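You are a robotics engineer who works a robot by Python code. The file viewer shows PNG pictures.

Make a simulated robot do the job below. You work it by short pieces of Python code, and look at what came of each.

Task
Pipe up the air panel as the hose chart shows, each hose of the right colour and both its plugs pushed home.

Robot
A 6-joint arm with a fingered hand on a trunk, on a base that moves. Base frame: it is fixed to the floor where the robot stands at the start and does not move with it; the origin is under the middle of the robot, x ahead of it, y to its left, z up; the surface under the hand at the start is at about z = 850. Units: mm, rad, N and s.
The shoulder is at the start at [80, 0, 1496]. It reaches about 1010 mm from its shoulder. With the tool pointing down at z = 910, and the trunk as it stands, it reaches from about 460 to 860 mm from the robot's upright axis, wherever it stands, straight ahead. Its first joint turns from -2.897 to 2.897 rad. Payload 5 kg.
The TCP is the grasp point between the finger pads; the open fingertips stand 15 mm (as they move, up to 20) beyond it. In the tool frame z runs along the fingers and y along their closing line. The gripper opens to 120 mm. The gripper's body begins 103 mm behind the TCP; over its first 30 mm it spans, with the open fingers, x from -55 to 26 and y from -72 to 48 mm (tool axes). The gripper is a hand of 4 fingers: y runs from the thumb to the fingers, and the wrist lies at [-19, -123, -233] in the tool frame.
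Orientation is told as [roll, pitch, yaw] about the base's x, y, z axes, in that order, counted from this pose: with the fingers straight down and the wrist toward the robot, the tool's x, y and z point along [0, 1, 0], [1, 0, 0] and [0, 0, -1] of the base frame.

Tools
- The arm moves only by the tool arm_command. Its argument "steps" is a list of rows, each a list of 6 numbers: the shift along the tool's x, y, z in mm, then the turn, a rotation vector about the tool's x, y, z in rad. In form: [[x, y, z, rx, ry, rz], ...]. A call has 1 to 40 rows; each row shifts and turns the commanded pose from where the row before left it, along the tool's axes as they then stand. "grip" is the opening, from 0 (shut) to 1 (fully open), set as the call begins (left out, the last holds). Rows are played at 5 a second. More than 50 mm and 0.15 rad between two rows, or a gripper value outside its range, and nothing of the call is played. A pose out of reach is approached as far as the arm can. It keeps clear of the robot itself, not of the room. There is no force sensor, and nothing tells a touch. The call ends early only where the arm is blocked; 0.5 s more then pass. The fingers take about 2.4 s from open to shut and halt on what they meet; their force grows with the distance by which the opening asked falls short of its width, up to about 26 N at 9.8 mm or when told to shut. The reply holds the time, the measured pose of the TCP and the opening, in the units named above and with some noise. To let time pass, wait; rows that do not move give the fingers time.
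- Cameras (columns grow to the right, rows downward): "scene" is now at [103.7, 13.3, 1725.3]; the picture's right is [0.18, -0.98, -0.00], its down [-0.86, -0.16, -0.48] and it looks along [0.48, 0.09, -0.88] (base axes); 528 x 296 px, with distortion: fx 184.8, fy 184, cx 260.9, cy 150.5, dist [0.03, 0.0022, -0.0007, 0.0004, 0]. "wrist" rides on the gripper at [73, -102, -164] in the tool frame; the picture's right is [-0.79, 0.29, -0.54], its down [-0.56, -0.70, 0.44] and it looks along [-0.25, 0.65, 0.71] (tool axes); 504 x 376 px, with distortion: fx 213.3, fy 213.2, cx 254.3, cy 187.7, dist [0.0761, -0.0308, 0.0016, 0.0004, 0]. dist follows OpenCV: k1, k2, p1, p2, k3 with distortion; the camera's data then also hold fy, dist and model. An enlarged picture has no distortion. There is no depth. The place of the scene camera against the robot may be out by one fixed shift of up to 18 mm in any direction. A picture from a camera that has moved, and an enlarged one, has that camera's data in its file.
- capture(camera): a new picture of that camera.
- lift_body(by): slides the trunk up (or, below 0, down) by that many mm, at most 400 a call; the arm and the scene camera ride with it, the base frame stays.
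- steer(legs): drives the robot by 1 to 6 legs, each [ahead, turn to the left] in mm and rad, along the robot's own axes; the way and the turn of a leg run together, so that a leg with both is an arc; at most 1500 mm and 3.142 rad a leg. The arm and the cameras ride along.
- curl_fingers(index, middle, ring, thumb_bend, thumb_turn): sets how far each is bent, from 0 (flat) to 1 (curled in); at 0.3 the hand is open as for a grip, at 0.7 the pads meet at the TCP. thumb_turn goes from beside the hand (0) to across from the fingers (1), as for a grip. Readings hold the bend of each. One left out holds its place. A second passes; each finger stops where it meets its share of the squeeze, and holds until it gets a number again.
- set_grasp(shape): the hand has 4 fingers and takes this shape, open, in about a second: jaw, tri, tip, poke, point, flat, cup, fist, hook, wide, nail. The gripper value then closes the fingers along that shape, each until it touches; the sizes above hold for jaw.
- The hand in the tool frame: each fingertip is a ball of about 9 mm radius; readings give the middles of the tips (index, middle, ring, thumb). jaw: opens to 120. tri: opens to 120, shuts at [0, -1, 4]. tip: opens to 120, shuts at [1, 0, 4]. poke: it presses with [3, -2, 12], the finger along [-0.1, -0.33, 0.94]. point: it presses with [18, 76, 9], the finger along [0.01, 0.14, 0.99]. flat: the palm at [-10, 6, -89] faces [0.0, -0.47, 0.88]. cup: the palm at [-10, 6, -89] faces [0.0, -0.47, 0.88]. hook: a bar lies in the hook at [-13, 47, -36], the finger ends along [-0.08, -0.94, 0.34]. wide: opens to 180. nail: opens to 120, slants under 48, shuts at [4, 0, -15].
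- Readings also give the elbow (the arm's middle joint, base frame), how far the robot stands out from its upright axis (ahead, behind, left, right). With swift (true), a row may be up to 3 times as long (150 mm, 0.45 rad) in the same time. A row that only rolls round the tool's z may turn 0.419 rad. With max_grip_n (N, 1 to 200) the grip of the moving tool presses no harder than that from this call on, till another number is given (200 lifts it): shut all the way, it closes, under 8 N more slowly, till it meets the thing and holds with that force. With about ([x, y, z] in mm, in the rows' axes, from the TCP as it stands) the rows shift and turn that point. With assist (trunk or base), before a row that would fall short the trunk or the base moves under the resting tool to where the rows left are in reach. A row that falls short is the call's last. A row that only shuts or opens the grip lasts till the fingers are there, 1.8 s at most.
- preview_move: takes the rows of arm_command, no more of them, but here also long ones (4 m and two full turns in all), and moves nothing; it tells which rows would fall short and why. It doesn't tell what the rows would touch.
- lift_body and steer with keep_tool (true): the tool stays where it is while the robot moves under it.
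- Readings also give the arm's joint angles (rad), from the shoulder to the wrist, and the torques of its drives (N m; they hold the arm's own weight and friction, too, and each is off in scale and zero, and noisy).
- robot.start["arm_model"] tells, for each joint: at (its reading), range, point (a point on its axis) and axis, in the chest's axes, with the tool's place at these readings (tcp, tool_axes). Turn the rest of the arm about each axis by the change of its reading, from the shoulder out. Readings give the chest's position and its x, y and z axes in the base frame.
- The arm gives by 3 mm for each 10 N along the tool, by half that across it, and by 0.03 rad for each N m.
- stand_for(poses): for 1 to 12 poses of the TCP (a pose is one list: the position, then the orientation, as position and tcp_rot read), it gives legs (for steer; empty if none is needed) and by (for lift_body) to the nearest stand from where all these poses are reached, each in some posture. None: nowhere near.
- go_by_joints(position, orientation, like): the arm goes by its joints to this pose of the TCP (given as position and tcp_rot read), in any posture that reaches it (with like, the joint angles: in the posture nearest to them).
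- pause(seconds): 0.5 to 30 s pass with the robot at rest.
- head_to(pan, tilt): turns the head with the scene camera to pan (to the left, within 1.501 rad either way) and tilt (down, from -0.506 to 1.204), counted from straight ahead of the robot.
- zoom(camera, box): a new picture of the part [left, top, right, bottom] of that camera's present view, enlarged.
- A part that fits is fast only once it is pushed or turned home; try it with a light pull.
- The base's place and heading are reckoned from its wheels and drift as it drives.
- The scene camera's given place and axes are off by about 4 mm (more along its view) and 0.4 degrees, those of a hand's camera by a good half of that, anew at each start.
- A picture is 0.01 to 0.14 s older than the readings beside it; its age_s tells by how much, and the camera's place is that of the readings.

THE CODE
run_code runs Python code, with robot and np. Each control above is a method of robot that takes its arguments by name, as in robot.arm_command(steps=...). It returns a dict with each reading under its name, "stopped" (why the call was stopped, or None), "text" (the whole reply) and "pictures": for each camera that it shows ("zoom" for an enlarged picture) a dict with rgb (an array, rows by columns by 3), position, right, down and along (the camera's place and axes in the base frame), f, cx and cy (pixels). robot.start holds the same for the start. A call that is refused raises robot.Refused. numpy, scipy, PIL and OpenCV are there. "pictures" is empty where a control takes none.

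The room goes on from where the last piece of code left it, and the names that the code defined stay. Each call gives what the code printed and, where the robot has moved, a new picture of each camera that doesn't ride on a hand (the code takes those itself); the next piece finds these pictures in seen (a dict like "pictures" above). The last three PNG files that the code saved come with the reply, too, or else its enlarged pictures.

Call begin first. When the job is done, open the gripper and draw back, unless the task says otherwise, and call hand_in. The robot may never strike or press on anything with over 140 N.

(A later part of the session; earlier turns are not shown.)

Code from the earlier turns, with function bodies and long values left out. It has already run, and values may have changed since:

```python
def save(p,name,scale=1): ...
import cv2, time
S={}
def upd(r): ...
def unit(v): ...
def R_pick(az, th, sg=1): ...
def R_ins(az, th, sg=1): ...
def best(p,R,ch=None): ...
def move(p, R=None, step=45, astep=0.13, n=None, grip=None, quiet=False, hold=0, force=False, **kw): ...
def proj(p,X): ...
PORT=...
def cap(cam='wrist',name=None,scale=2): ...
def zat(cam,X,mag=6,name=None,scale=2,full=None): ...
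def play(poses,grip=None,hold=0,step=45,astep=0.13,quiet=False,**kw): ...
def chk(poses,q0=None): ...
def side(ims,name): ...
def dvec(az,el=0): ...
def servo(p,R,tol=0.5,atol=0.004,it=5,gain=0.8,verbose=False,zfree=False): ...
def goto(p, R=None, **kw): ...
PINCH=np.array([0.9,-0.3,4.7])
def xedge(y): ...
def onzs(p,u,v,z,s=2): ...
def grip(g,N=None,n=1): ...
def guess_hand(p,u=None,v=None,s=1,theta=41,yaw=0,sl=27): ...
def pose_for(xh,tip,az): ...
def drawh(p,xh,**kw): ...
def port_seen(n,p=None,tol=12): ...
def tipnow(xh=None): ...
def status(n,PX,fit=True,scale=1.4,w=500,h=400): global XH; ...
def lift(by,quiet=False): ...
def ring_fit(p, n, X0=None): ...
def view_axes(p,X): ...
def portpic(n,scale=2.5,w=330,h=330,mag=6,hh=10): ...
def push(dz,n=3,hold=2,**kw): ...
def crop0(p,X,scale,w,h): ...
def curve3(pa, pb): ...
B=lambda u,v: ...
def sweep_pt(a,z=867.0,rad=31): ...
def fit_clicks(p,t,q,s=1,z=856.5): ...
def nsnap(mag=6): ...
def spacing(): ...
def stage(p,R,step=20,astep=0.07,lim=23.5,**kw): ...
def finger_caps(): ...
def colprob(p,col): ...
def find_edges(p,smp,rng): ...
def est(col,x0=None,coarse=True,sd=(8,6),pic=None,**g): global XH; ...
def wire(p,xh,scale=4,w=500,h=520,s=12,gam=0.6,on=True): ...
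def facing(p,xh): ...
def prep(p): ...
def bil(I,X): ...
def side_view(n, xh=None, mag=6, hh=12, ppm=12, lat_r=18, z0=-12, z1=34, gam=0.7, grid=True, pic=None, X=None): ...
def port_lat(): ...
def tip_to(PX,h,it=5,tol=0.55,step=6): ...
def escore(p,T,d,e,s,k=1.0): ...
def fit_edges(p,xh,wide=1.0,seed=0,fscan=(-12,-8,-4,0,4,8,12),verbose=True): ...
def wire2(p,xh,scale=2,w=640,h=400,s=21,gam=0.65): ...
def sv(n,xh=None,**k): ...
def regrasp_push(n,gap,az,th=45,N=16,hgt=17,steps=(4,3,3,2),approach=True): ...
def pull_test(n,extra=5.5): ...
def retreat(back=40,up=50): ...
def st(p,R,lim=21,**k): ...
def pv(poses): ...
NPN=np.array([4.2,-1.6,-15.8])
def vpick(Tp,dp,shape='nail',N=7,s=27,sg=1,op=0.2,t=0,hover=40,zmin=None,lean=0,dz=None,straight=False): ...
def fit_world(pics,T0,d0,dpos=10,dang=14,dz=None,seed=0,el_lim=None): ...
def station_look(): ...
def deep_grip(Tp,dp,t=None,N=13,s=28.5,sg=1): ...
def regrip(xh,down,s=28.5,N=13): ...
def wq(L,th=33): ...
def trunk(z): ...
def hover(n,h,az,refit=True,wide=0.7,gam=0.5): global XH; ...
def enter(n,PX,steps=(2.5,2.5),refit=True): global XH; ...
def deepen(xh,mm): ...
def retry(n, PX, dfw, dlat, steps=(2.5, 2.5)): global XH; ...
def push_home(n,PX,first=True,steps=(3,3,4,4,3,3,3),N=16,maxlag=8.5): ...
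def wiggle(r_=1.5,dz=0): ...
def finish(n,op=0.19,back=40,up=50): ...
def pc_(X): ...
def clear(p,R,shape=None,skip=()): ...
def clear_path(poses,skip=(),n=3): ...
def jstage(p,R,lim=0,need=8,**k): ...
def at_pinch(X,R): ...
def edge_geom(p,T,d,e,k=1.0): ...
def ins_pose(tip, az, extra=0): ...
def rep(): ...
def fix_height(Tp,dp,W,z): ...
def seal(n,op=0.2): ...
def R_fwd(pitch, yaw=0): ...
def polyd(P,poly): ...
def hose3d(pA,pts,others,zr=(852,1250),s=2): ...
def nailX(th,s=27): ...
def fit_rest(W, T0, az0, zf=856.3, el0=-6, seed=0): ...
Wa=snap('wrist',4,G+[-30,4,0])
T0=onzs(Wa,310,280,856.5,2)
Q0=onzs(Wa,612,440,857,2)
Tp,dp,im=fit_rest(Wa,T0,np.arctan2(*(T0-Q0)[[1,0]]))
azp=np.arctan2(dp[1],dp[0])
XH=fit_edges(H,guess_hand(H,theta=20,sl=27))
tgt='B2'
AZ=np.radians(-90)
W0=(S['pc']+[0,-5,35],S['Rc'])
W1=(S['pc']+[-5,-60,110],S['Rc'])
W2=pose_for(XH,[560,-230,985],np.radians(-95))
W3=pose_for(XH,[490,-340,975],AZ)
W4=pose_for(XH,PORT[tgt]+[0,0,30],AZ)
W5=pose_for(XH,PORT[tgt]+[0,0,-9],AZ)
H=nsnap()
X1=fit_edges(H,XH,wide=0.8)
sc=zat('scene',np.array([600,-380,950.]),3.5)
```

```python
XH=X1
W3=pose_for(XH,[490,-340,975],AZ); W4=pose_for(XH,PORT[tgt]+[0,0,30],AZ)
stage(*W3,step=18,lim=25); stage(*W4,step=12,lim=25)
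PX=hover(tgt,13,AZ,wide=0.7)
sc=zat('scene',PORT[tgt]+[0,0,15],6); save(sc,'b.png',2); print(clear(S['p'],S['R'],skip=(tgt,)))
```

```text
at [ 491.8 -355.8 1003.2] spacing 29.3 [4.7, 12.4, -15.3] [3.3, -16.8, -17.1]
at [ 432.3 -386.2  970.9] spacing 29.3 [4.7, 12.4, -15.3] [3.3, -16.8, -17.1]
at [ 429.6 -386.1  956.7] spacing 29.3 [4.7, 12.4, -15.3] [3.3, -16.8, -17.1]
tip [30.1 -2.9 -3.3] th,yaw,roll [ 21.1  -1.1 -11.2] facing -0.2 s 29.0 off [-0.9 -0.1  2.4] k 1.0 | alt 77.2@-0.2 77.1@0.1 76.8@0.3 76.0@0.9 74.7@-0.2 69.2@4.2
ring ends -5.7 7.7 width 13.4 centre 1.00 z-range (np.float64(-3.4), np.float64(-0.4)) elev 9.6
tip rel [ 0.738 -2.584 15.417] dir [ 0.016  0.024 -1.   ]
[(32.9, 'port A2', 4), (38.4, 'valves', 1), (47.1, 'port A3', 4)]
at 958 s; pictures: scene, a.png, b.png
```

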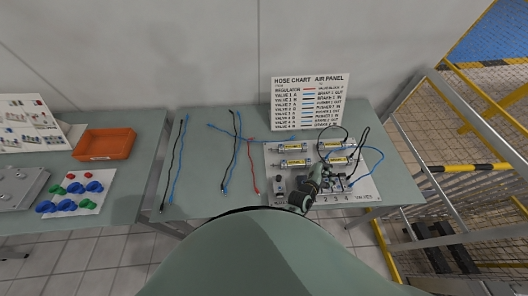

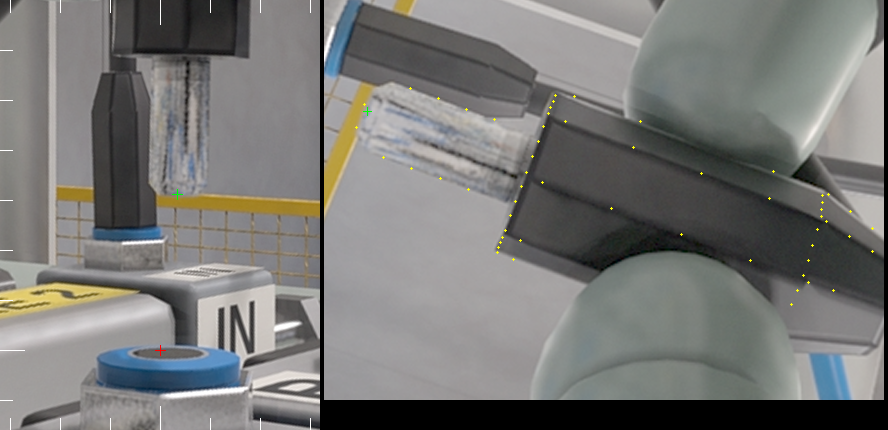

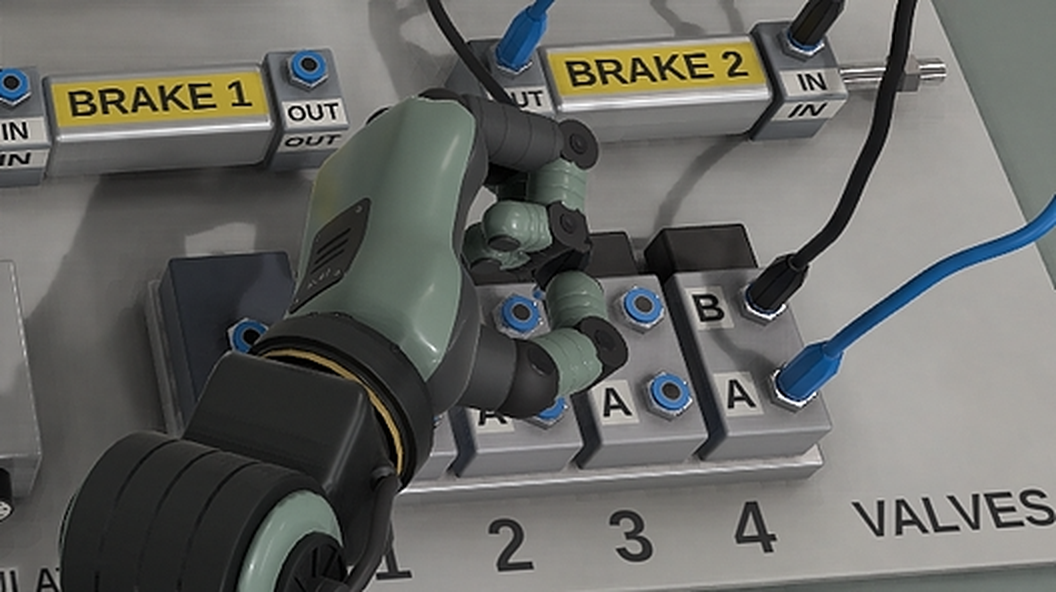

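```python
def scrop(n,X=None,r=22,sc_=9):
    X=PORT[n] if X is None else X
    p=zat('scene',X,6); uv=proj(p,X)[0]; u0,v0=int(uv[0])-r,int(uv[1])-r-6
    im=cv2.resize((255*(p['rgb']/255.)**0.7).astype(np.uint8)[v0:v0+2*r,u0:u0+2*r],None,fx=sc_,fy=sc_,interpolation=cv2.INTER_CUBIC)
    S['scrop']=(p,u0,v0,sc_)
    for Y,c in ((X,(255,0,0)),(tipnow()[0],(0,255,0))):
        q=(proj(p,Y)[0]-[u0,v0]+0.5)*sc_-0.5; cv2.drawMarker(im,(int(q[0]),int(q[1])),c,cv2.MARKER_CROSS,9,1); print(q.round())
    return im
side([scrop(tgt)],'a.png')
```

```text
[209. 264.]
[297. 189.]
at 958 s; pictures: a.png
```

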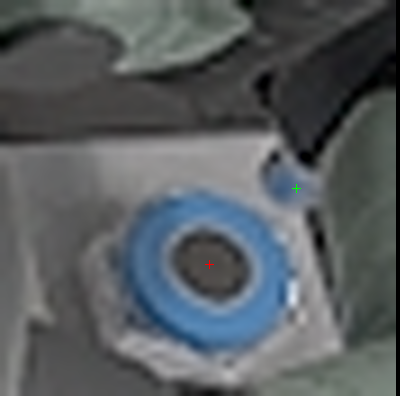

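```python
PX=enter(tgt,PX,steps=(2.5,2.0),refit=False); side([scrop(tgt)],'b.png')
```

```text
tip rel [-0.462 -0.084  2.817] dir [ 0.016  0.024 -1.   ] its 2
p [ 428.8 -382.4  939.1] lag [-0.272  0.77  -0.895] [4.7, 12.4, -15.3] [3.3, -16.8, -17.1] tq 7.05 11.01 
   tip [-0.062  1.169 -2.154]
p [ 428.3 -382.9  938.7] lag [-0.772  0.27   0.705] [4.7, 12.4, -15.3] [3.3, -16.8, -17.1] tq 7.17 10.78 
   tip [-0.562  0.616 -2.583]
[210. 264.]
[205. 291.]
at 961 s; pictures: scene, a.png, b.png
```

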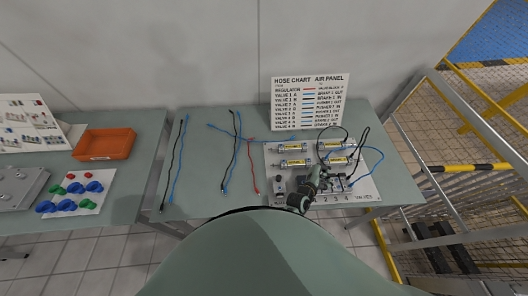

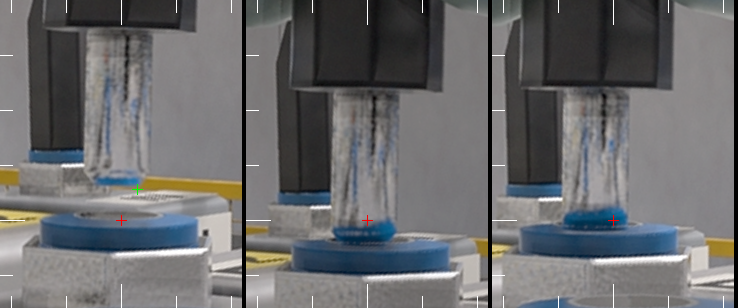

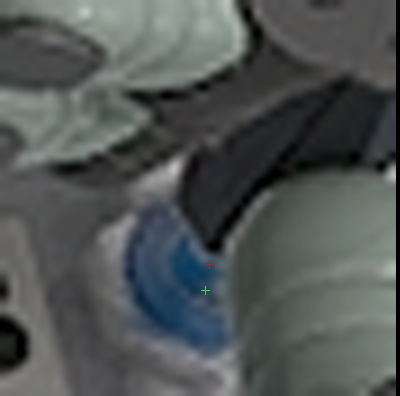

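```python
ims=[]
for dz in (2,2,2,2):
    push(dz,n=2,hold=1); ims.append(sv(tgt,None,z1=26))
    if S['p'][2]-S['pc'][2]>2.5: break
side(ims,'a.png'); print(clear(S['p'],S['R'],skip=(tgt,)))
```

```text
p [ 429.2 -383.3  937.7] lag [ 0.128 -0.13   1.705] [4.8, 10.7, -15.3] [2.5, -17.0, -16.8] tq 6.27 10.23 
p [ 430.  -383.5  935.2] lag [ 0.928 -0.33   1.205] [4.4, 10.3, -13.6] [2.2, -16.4, -16.5] tq 5.37 9.11 
p [ 430.7 -383.4  933.8] lag [ 1.628 -0.23   1.805] [4.4, 10.3, -13.6] [2.2, -16.4, -16.5] tq 3.76 8.06 
p [ 430.8 -382.7  933.1] lag [1.728 0.47  3.105] [4.4, 10.3, -13.6] [2.2, -16.4, -16.5] tq 4.71 7.77 
[(9.4, 'port A2', 4), (14.7, 'valves', 1), (24.4, 'port A1', 5)]
at 964 s; pictures: scene, a.png
```

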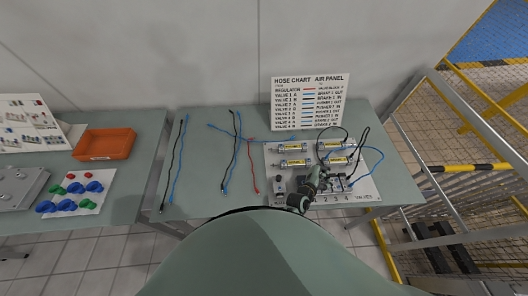

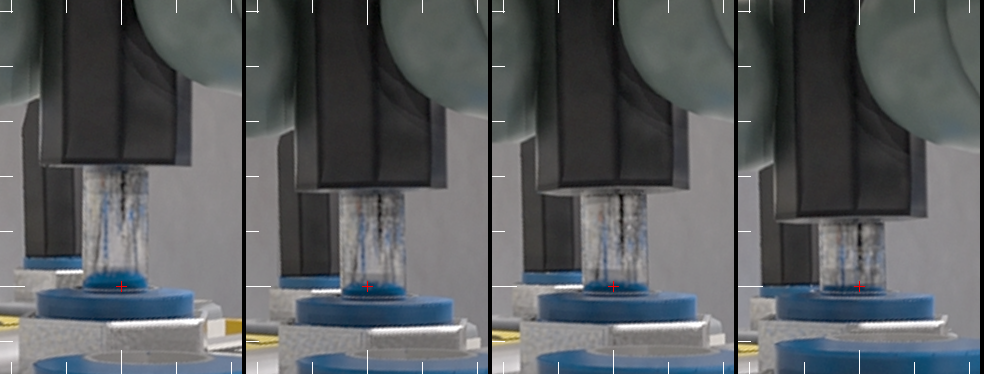

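```python
ims=[]
wiggle(1.2,1.5); ims.append(sv(tgt,None,z1=26))
lag=S['p'][2]-S['pc'][2]; push(-(lag),n=2,hold=1)
grip(0.22,None,0); ims.append(sv(tgt,None,z1=26))
def to_pregrasp(n,az,gap,th=45,back=55):
    z_=S['Rc'][:,2]; P1=S['pc']-z_*25+[0,0,6]
    Rg=R_ins(az,np.radians(th)); G=PORT[n]+[0,0,gap+16]; Pg=G-Rg@PINCH; P2=Pg-Rg[:,2]*back
    c=clear_path([(P1,S['Rc']),(P2,Rg)],skip=(n,)); c2=clear(Pg-[0,0,gap],Rg,shape='tip',skip=(n,)); print(c,c2)
    if c[0]<2 or c2[0][0]<0 or not pv([(P1,S['Rc']),(P2,Rg),(Pg,Rg)]): raise RuntimeError('room')
    move(P1,step=8,quiet=True); move(P2,Rg,step=12,astep=0.06,quiet=True)
    upd(robot.set_grasp(shape='tip')); grip(0.22,16,0)
    move(Pg-Rg[:,2]*25+(S['pc']-S['p']),Rg,step=10,hold=1,quiet=True)
to_pregrasp(tgt,np.radians(-92),6)
w=cap('wrist'); side(ims+[w['rgb']],'a.png'); sc=zat('scene',PORT[tgt]+[60,0,40],4); save(sc,'b.png',2)
```

```text
p [ 430.5 -382.2  932.3] lag [1.428 0.97  3.805] [5.1, 10.8, -15.3] [2.2, -16.4, -16.5] tq 4.22 7.2 
p [ 429.5 -382.1  932.6] lag [0.428 1.07  0.3  ] [5.0, 10.6, -14.3] [3.0, -15.9, -16.2] tq 7.39 12.21 
grip 0.22 w 30.0 [3.7, 25.7, -15.0] [3.5, -23.0, -16.4]
(16.6, 'port A2', 4) [(12.4, 'valves', 0), (14.0, 'port A2', 3), (32.8, 'port A1', 4)]
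grip 0.22 w 25.0 [1.2, 18.0, 3.6] [0.9, -18.9, 3.1]
at 976 s; pictures: scene, a.png, b.png
```

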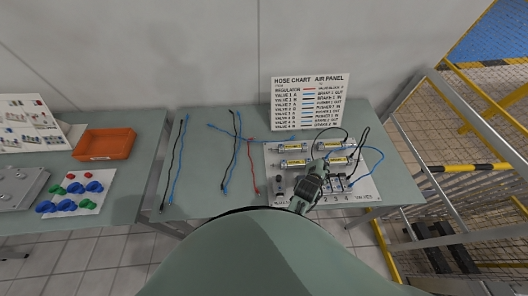

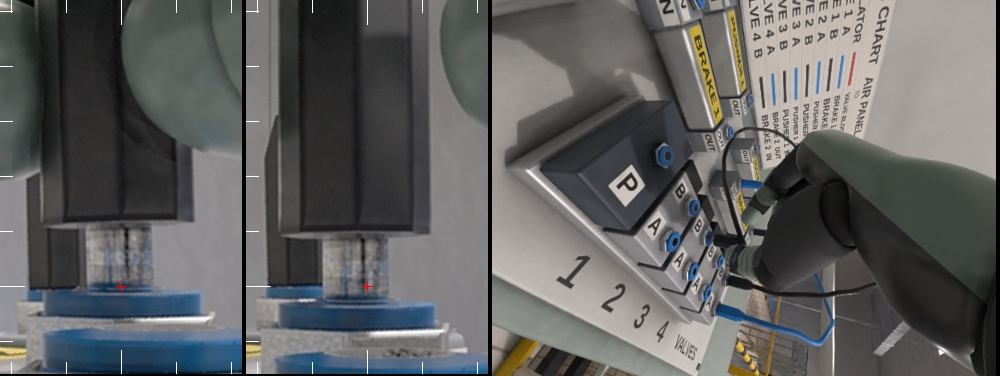

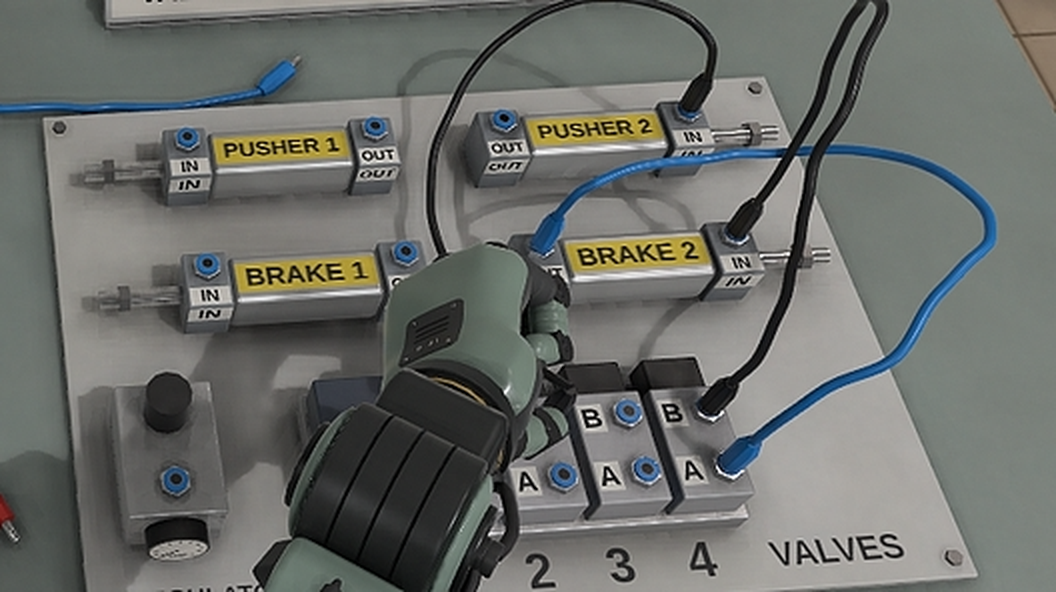

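```python
w=zat('wrist',PORT[tgt]+[10,10,35],2.5); save(w,'a.png',2)
```

```text
at 976 s; pictures: a.png
```

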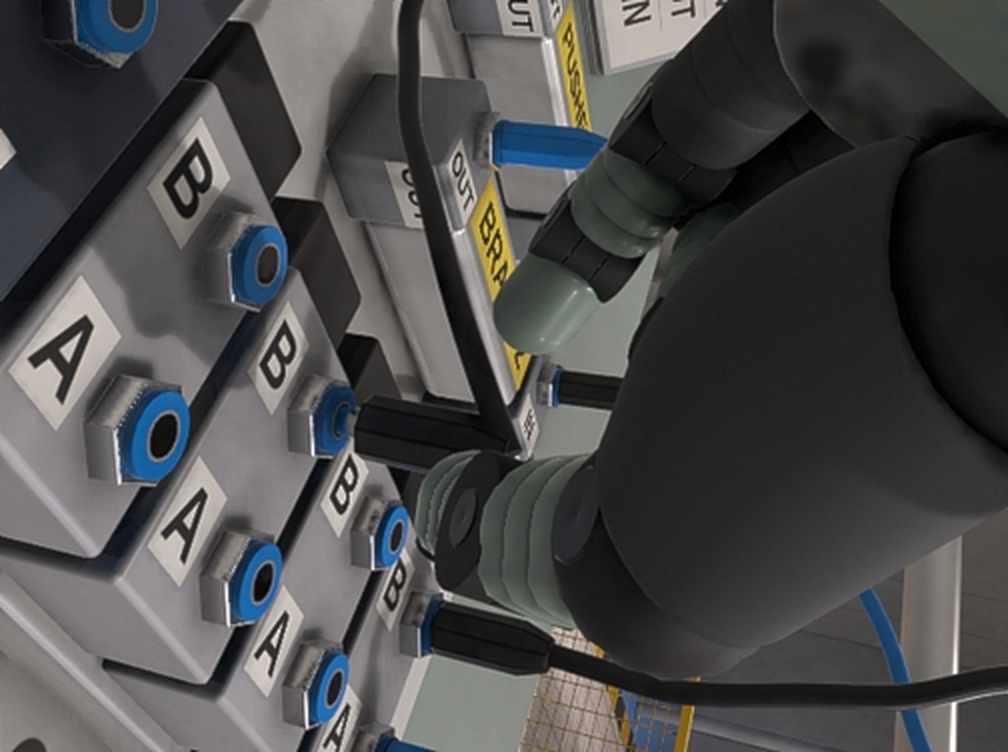

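```python
azr=np.radians(-110); Rg=R_ins(azr,np.radians(47)); Pg=PORT[tgt]+[0,0,22]-Rg@PINCH; h_=dvec(azr)
Ws=[(S['pc']+[0,0,12],S['Rc']),(Pg+[0,0,30]-h_*6,Rg),(Pg+[0,0,22]+h_*2,Rg),(Pg+[0,0,8]+h_*2,Rg),(Pg,Rg)]
print(clear_path(Ws+[(Pg-[0,0,6],Rg)],skip=(tgt,)),pv(Ws))
play(Ws,step=7,astep=0.06,hold=1,quiet=True); servo(Pg,Rg,tol=1.2,atol=.03,it=2)
w=zat('wrist',PORT[tgt]+[10,10,25],3); save(w,'a.png',2)
```

```text
(12.4, 'valves', 0) True
servo left [-0.307 -0.636 -0.377] [-0.002  0.002  0.002] its 1
at 980 s; pictures: scene, a.png
```

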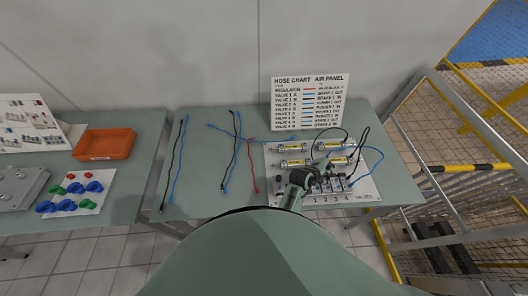

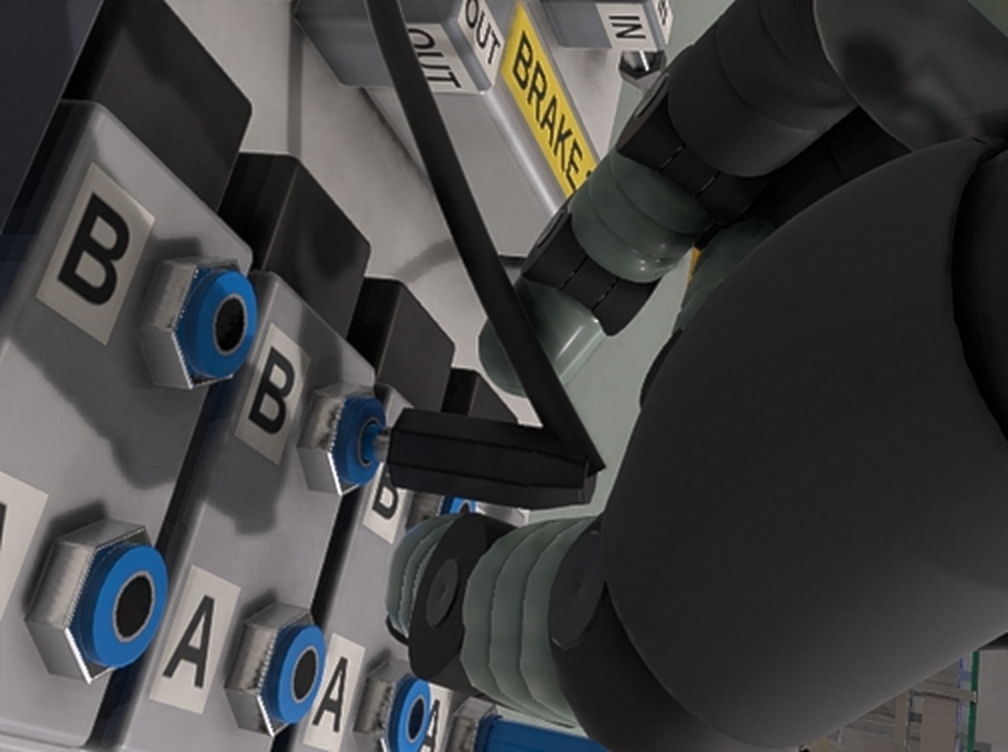

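```python
def work_home(n,gap,pre=(4,3),nw=5,maxlag=8.5):
    z0=S['p'][2]; ims=[sv(n,None,z1=26)]; h=unit(np.r_[S['Rc'][:2,2],0])
    for dz in pre: push(dz,n=2,hold=1)
    move(S['pc']-h*1.2,step=2,quiet=True)
    for i in range(nw):
        lag=S['p'][2]-S['pc'][2]
        wiggle(1.6,2.0 if lag<maxlag-1.5 else (1.0 if lag<maxlag else 0)); ims.append(sv(n,None,z1=26))
        if spacing()<22 or S['r']['stopped']: break
        if z0-S['p'][2]>gap+1.5 and S['p'][2]-S['pc'][2]>maxlag-1.5: break
    print('travel %.1f'%(z0-S['p'][2])); return ims
grip(0,16,2); print(spacing())
ims=work_home(tgt,6); side(ims[-5:],'a.png')
```

```text
grip 0 w 8.3 [2.3, 10.2, 5.3] [0.3, -15.6, 3.1]
25.97075278077245
p [ 428.5 -364.7  940. ] lag [0.872 0.344 4.219] [2.3, 10.2, 5.3] [-0.9, -14.6, 3.6] tq 5.35 7.03 
p [ 429.2 -364.6  938. ] lag [1.572 0.444 5.219] [2.3, 10.2, 5.3] [-1.0, -13.6, 3.0] tq 5.5 6.83 
p [ 429.4 -364.5  937.2] lag [ 1.362 -0.583  6.419] [2.2, 11.9, 4.9] [-2.5, -13.7, 2.4] tq 3.73 5.32 
p [ 429.2 -363.6  937. ] lag [1.162 0.317 8.219] [2.2, 11.9, 4.9] [-2.5, -13.7, 2.4] tq 2.84 3.27 
p [ 428.7 -364.   933.3] lag [ 0.662 -0.083  5.519] [2.2, 11.9, 4.9] [-2.5, -13.7, 2.4] tq 3.27 4.87 
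p [ 430.1 -363.5  932.3] lag [2.062 0.417 6.519] [2.2, 11.9, 4.9] [-2.5, -13.7, 2.4] tq 2.06 4.93 
p [ 430.4 -363.2  930.7] lag [2.362 0.717 6.919] [2.2, 11.9, 4.9] [-2.5, -13.7, 2.4] tq 3.46 3.1 
travel 10.5
at 996 s; pictures: scene, a.png
```

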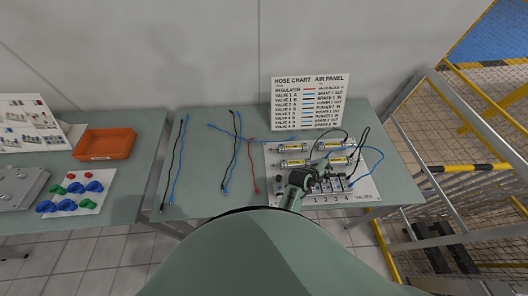

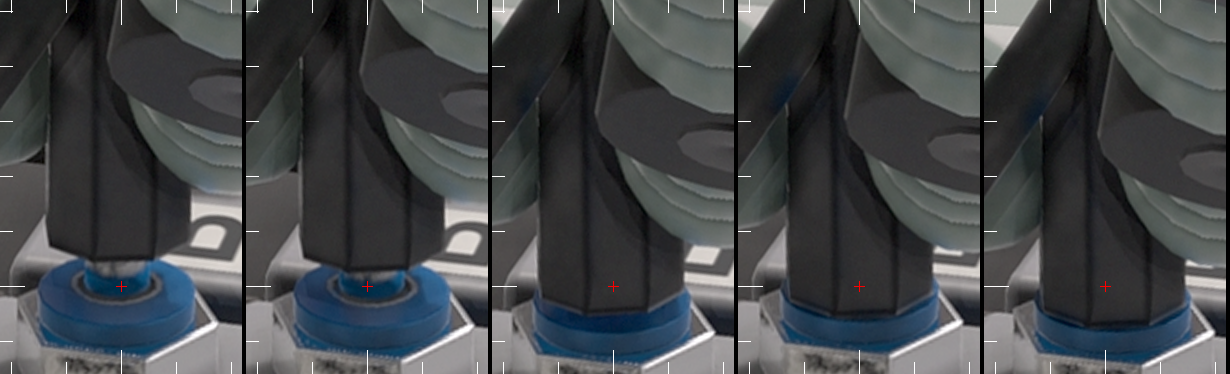

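```python
ims=seal(tgt)
move(S['pc']+[0,0,28],step=8,quiet=True); move(S['pc']-S['Rc'][:,2]*45,step=12,quiet=True); move(S['pc']+[70,60,50],step=20,quiet=True); move([540,-100,1060],step=30,quiet=True); print(S['p'])
side(ims,'a.png'); sc=zat('scene',np.array([600,-380,900.]),3.5); save(sc,'b.png',2); w=zat('wrist',np.array([600,-380,900.]),2); save(w,'c.png',2)
```

```text
p [ 428.7 -363.2  933.6] lag [0.662 0.717 0.9  ] [2.2, 11.9, 4.9] [-0.9, -14.1, 3.0] tq 8.28 10.1 
p [ 429.  -363.8  932.8] lag [ 0.962  0.117 -2.4  ] [2.2, 11.9, 4.9] [-0.9, -14.1, 3.0] tq 9.3 12.43 
p [ 428.9 -363.7  932.7] lag [ 0.862  0.217 -1.   ] [2.2, 11.9, 4.9] [-0.9, -14.1, 3.0] tq 8.73 10.79 
p [ 429.  -363.   931.2] lag [0.962 0.917 4.5  ] [2.2, 11.9, 4.9] [-1.6, -14.1, 3.0] tq 3.65 5.24 
p [ 429.5 -362.8  933.2] lag [1.462 1.117 2.5  ] [2.2, 11.9, 4.9] [-1.5, -14.5, 2.4] tq 7.99 9.14 
grip 0.2 w 23.5 [0.1, 21.6, 4.5] [-0.2, -22.3, 4.0]
[ 540.8 -100.7 1056.5]
at 1008 s; pictures: scene, a.png, b.png, c.png
```

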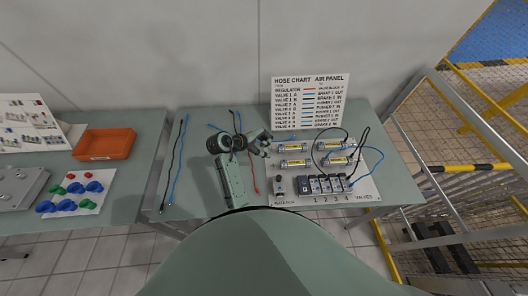

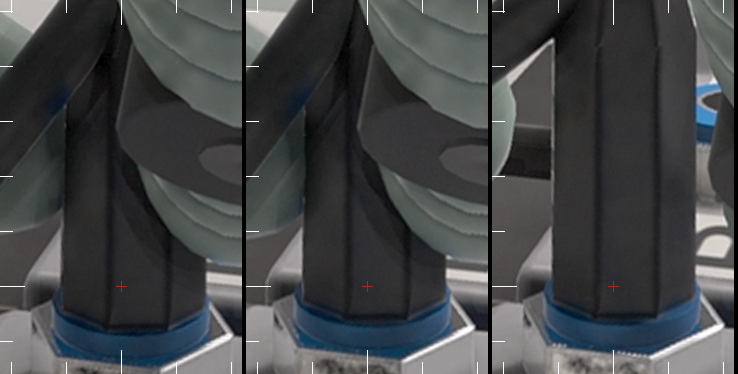

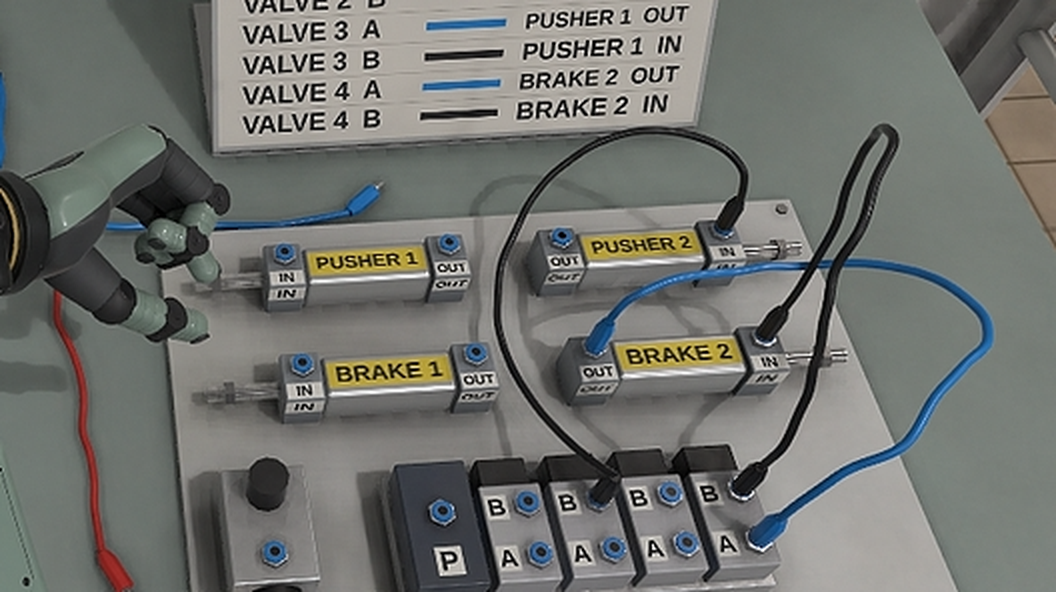

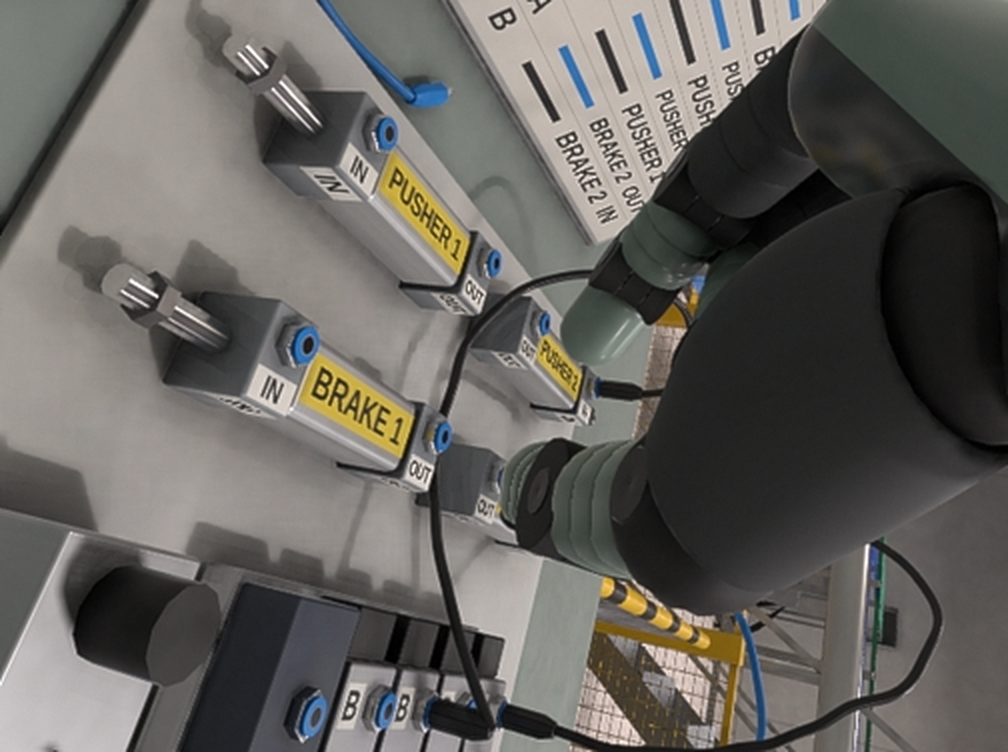

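```python
trunk(1556)
sc=zat('scene',np.array([650,160,850.]),2.8); save(sc,'a.png',2)
sc2=zat('scene',np.array([450,130,850.]),6); save(sc2,'b.png',2)
```

```text
trunk [-0.6, -0.6, 1556.1] tool off [ 1.6 -0.7 -4.5] None
at 1009 s; pictures: scene, a.png, b.png
```

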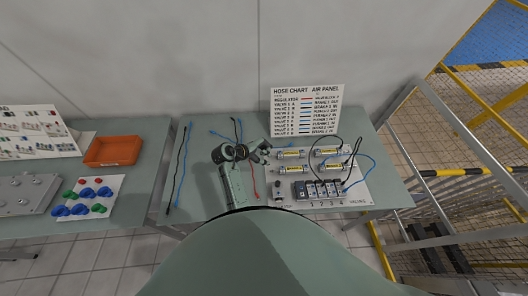

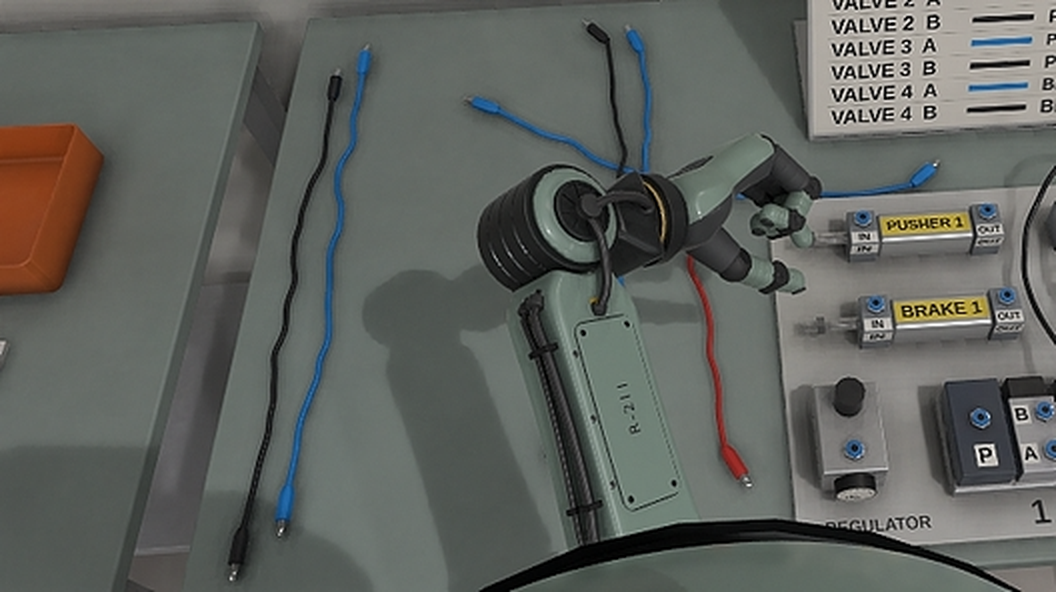

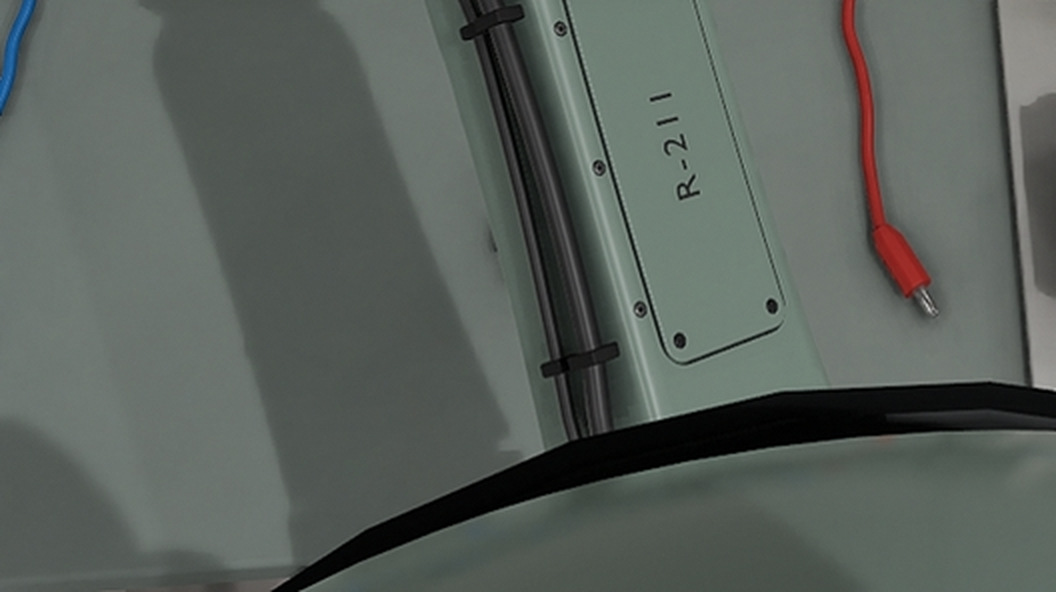

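```python
upd(robot.set_grasp(shape='nail')); grip(0.18,8,0)
Rw=R_pick(np.radians(175),np.radians(0)); jstage(np.array([540,120,965.]),Rw)
Rp=R_pick(np.radians(172),np.radians(10)); move(np.array([505,125,915.]),Rp,step=25,hold=1)
W=zat('wrist',np.array([470,125,856.]),3); save(W,'a.png',2)
```

```text
grip 0.18 w 23.0 [4.5, 20.2, -14.1] [2.9, -22.3, -17.3]
jpath n 25 low 952 tcp box [533. -93. 965.] [ 540.  120. 1048.] hand xmax 615 margin 0.29
clearance (105.6, 'table', 1)
at [540.3 117.3 960.2] spacing 42.5
at [505.5 125.1 908.4] err [ 0.5  0.1 -6.6] [ 0.001 -0.003 -0.003] w 23.0 margin 0.33
at 1019 s; pictures: scene, a.png
```

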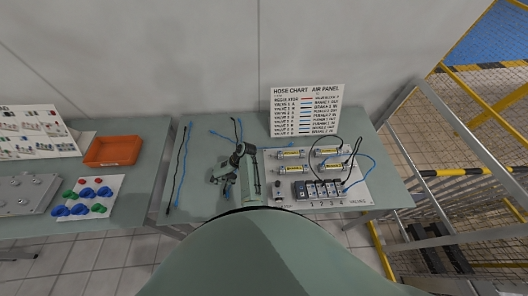

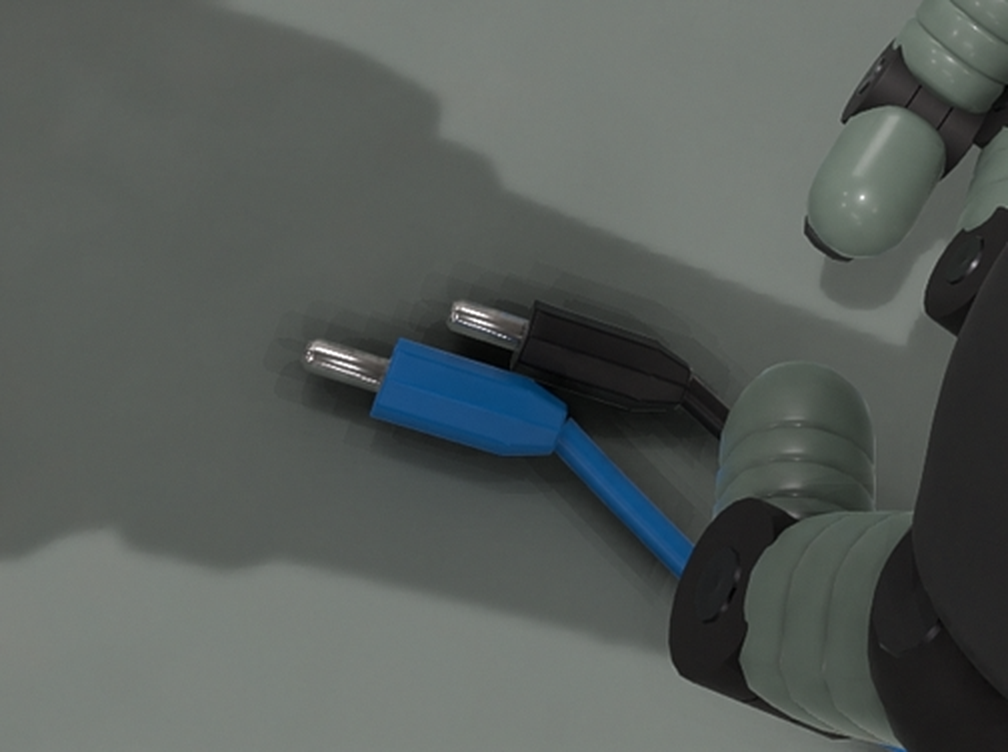

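```python
Tp,dp=fit_clicks(W,(305,353),(563,432),2); Tk,dk=fit_clicks(W,(448,313),(690,388),2)
for ys in (120,140,160):
    print(ys,[round(best(np.array([xedge(ys)-28,ys,853.]),R_pick(np.radians(a_),np.radians(33))),2) for a_ in (160,170,180)], pv([(np.array([420,ys,900.]),Rp),(np.array([xedge(ys)-48,ys,870.]),R_pick(np.radians(172),np.radians(5))),(np.array([xedge(ys)-28,ys,853.]),R_pick(np.radians(172),np.radians(33)))]))
```

```text
len 46.5 tip [437.261 118.827 856.499] az -178.5 moved 0.2
len 47.4 tip [458.471 134.459 856.5  ] az -179.5 moved 1.1
PREVIEW: would fall short: row 5 (row 5: the arm would meet the robot's body; short by 8.0 mm and 0.0 rad; another posture of the arm reaches the last pose; with assist the robot looks for a place from which the rows are in reach)
fingertips at the last pose, as now be
120 [np.float64(0.29), np.float64(0.22), np.float64(0.15)] False
PREVIEW: would fall short: row 5 (row 5: the arm would meet the robot's body; short by 8.0 mm and 0.0 rad; another posture of the arm reaches the last pose; with assist the robot looks for a place from which the rows are in reach)
fingertips at the last pose, as now be
140 [np.float64(0.33), np.float64(0.25), np.float64(0.19)] False
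PREVIEW: would fall short: row 6 (row 6: the arm would meet the robot's body; short by 7.0 mm and 0.0 rad; another posture of the arm reaches the last pose; with assist the robot looks for a place from which the rows are in reach)
fingertips at the last pose, as now be
160 [np.float64(0.37), np.float64(0.29), np.float64(0.22)] False
at 1019 s; pictures: scene
```

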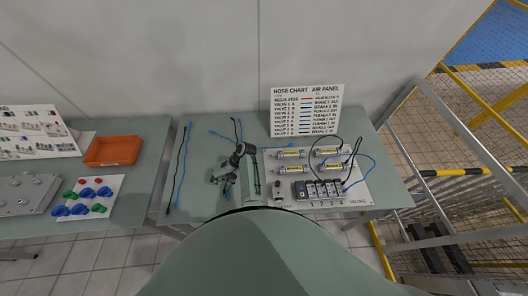

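```python
vpick(Tp,dp,'nail',N=5,t=2,s=7,straight=True,hover=30,op=0.14)
Rq=R_pick(np.radians(170),np.radians(2))
goto(S['p']+[-42,3,-12],Rq,step=8,astep=0.05,hold=1,quiet=True); move(S['pc']+[0,0,-6],step=4,hold=1,quiet=True); rep()
G=S['p']+S['R']@NPN
grip(0.18,None,0); move(S['pc']+[0,0,25],step=10,quiet=True); Rq=R_pick(np.radians(170),np.radians(10))
goto(G+[42,-5,58]-Rq@NPN,Rq,step=15,hold=1,quiet=True)
W=zat('wrist',G+[18,-3,-2],3.5); save(W,'a.png',2)
```

```text
grip 0.14 w 18.2 [3.9, 18.0, -14.7] [3.1, -18.9, -17.1]
servo left [ 1.561 -0.191  1.262] [ 0.005  0.    -0.004] its 2
down [-0.361  1.291 -0.362] lag -0.1 tips z [857.741 858.757]
grip 0 w 10.7 [4.5, 12.9, -17.1] [3.6, -14.4, -18.6]
spacing 27.4
lifted, spacing 15.6
[407.6 123.5 844.5] lag [ 2.351 -0.59  -0.015] [5.8, 5.7, -15.4] [3.8, -7.1, -16.8] 6.1 7.12
grip 0.18 w 24.5 [3.6, 19.4, -16.3] [3.1, -20.0, -17.1]
at 1038 s; pictures: scene, a.png
```

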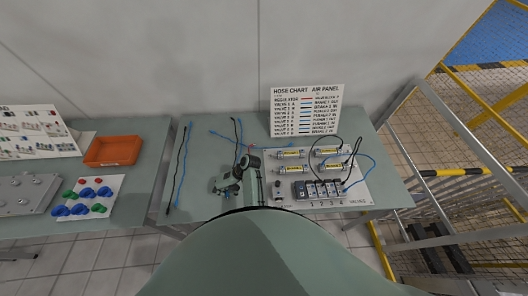

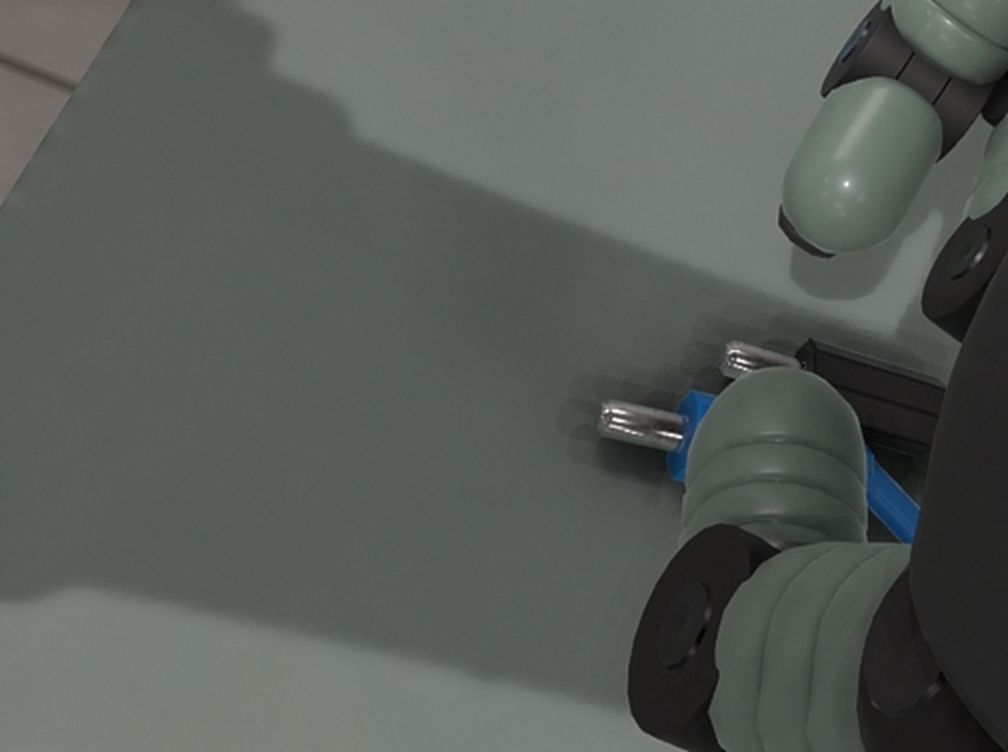

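```python
def ndown(G,Rp,op,N,hover=30,maxdown=3.0):
    # bring the nail pinch down to G, stop at the first sign of contact, shut
    grip(op,N,0); Pg=G-Rp@NPN
    c=clear(Pg,Rp,skip=('table',)); 
    if c[0][0]<1: print(c); raise RuntimeError('room')
    goto(Pg+[0,0,hover],Rp,step=20,quiet=True); goto(Pg+[0,0,12],Rp,step=10,hold=1,quiet=True); servo(Pg+[0,0,12],Rp,tol=1.0,atol=.015,it=3)
    goto(Pg+[0,0,6],Rp,step=6,hold=1,quiet=True); l0=S['p'][2]-S['pc'][2]
    for i in range(7):
        dz=min(2.0,S['p'][2]-Pg[2])
        if dz<0.5: break
        move(S['pc']+[0,0,-dz],hold=1,quiet=True)
        if S['p'][2]-S['pc'][2]-l0>maxdown: move(S['pc']+[0,0,1.5],hold=1,quiet=True); break
    print('down',S['p']-Pg,'lag %.1f (free %.1f)'%(S['p'][2]-S['pc'][2],l0),'tips z',(S['p']+np.array(S['r']['fingertips'])@S['R'].T)[[0,3],2])
    grip(0,N,2); print('spacing %.1f'%spacing())
Rp=R_pick(np.arctan2(dp[1],dp[0]),np.radians(2)); G=Tp-dp*4.5; G[2]=859.5
ndown(G,Rp,0.12,8)
H=nsnap(5); save(H,'a.png',2)
```

```text
grip 0.12 w 14.0 [5.4, 15.2, -14.0] [3.5, -16.7, -16.8]
servo left [-0.238 -0.457  0.463] [0.001 0.004 0.002] its 2
down [-0.762 -0.543 -0.063] lag -5.5 (free -4.0) tips z [859.016 860.105]
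grip 0 w 1.4 [5.3, 7.9, -14.3] [3.1, -11.3, -16.8]
spacing 19.5
at 1048 s; pictures: scene, a.png
```

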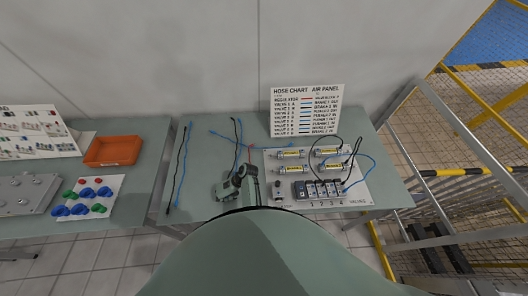

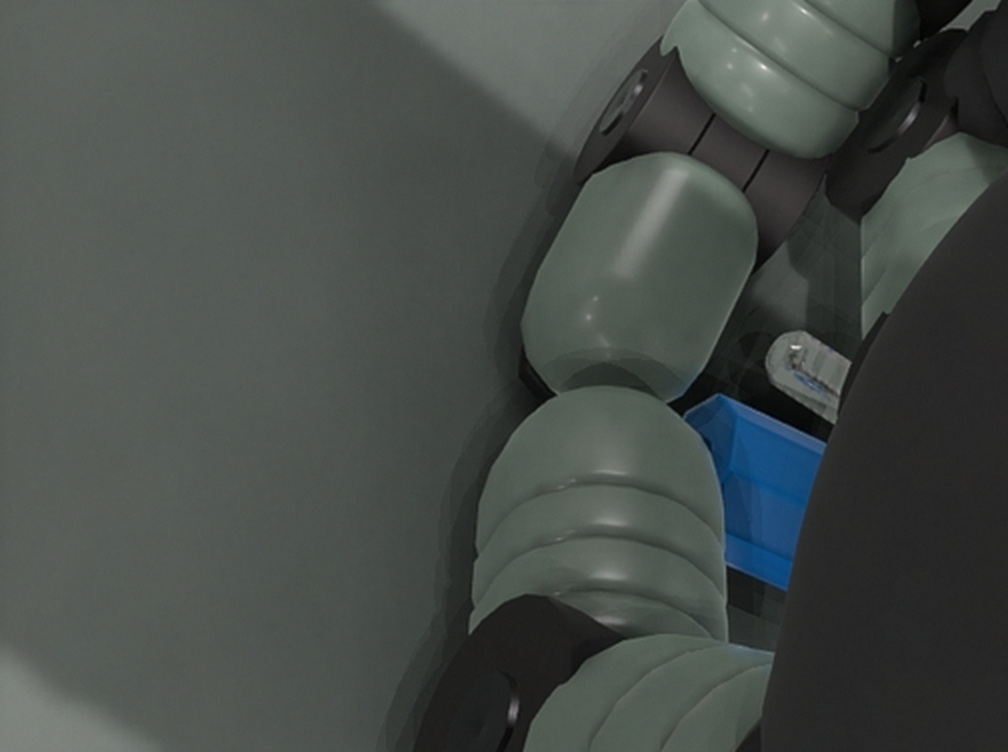

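```python
move(S['pc']+[-5,0,2],step=4,quiet=True); move(S['pc']+[-40,4,0],R_pick(np.radians(172),np.radians(2)),step=6,astep=0.04,hold=1,quiet=True); print(spacing())
G=S['p']+S['R']@NPN
grip(0.18,None,0); move(S['pc']+[0,0,25],step=10,quiet=True); Rq=R_pick(np.radians(170),np.radians(10))
goto(G+[52,-5,58]-Rq@NPN,Rq,step=15,hold=1,quiet=True)
W=zat('wrist',G+[18,-3,-2],3.5); save(W,'a.png',2)
```

```text
19.48666210514259
grip 0.18 w 22.4 [3.7, 20.1, -15.2] [3.0, -21.0, -16.3]
at 1054 s; pictures: scene, a.png
```

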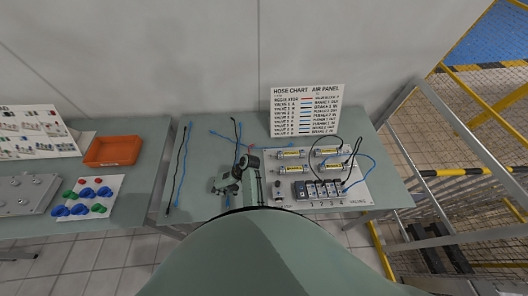

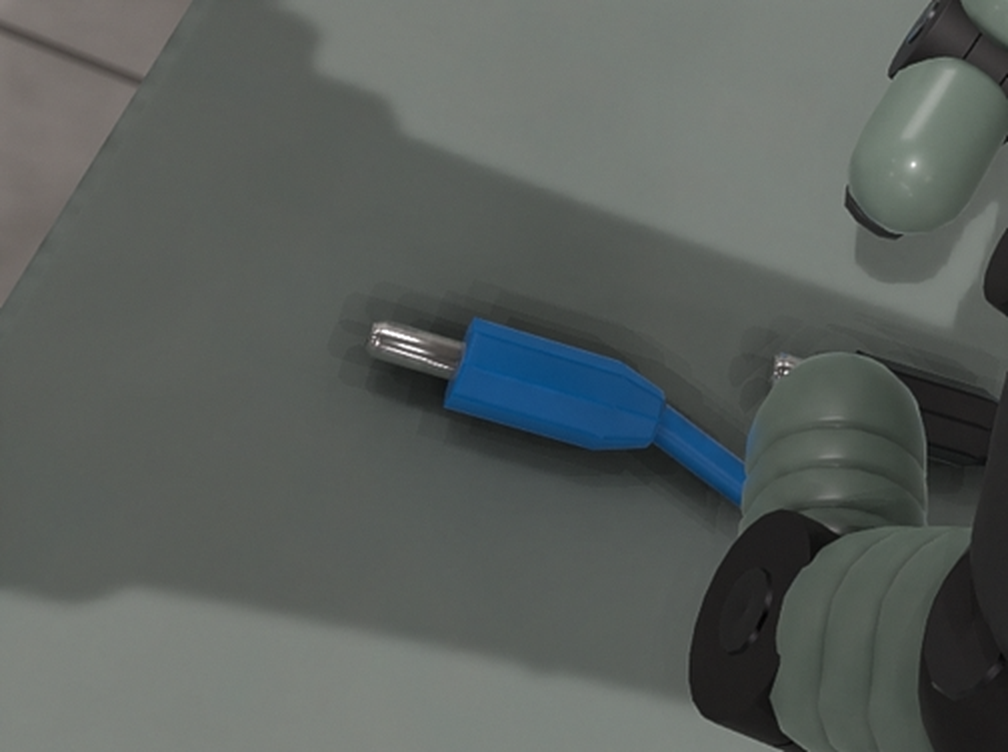

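```python
Tp,dp=fit_clicks(W,(367,338),(660,420),2)
G=Tp-dp*27; G[2]=858.3; Rp=R_pick(np.arctan2(dp[1],dp[0]),np.radians(8)); ndown(G,Rp,0.18,8)
move(S['pc']+[0,0,22],step=7,hold=1,quiet=True); print('lifted',spacing())
ys=205; azs=np.radians(163); Rs=R_pick(azs,np.radians(10))
A2_=at_pinch([380,180,892],Rs); A3_=at_pinch([xedge(ys)-26,ys,885],Rs); A4_=at_pinch([xedge(ys)-26,ys,856.5],Rs)
print(pv([A2_,A3_,A4_]))
for A in (A2_,A3_): stage(A[0]+(S['pc']-S['p']),A[1],step=14,astep=0.05,lim=24)
w=zat('wrist',S['p']+[25,-5,5],2.5); save(w,'a.png',2); sc=zat('scene',np.array([600,130,850.]),2.6); save(sc,'b.png',2)
```

```text
len 46.7 tip [393.488 121.44  856.499] az -179.7 moved 0.6
grip 0.18 w 22.4 [3.7, 20.1, -15.2] [3.0, -21.0, -16.3]
servo left [-0.662 -1.685 -0.831] [-0.001 -0.     0.003] its 2
down [-0.138  0.785  2.631] lag -4.2 (free -6.4) tips z [860.308 862.08 ]
grip 0 w 7.5 [6.4, 11.3, -14.5] [2.9, -15.7, -17.3]
spacing 27.4
lifted 27.029983351826175
True
at [383.9 181.1 876.1] spacing 27.0 [6.4, 11.3, -14.5] [2.3, -15.3, -17.0]
at [323.1 208.7 869.6] spacing 27.0 [6.4, 11.3, -14.5] [2.3, -15.3, -17.0]
at 1069 s; pictures: scene, a.png, b.png
```

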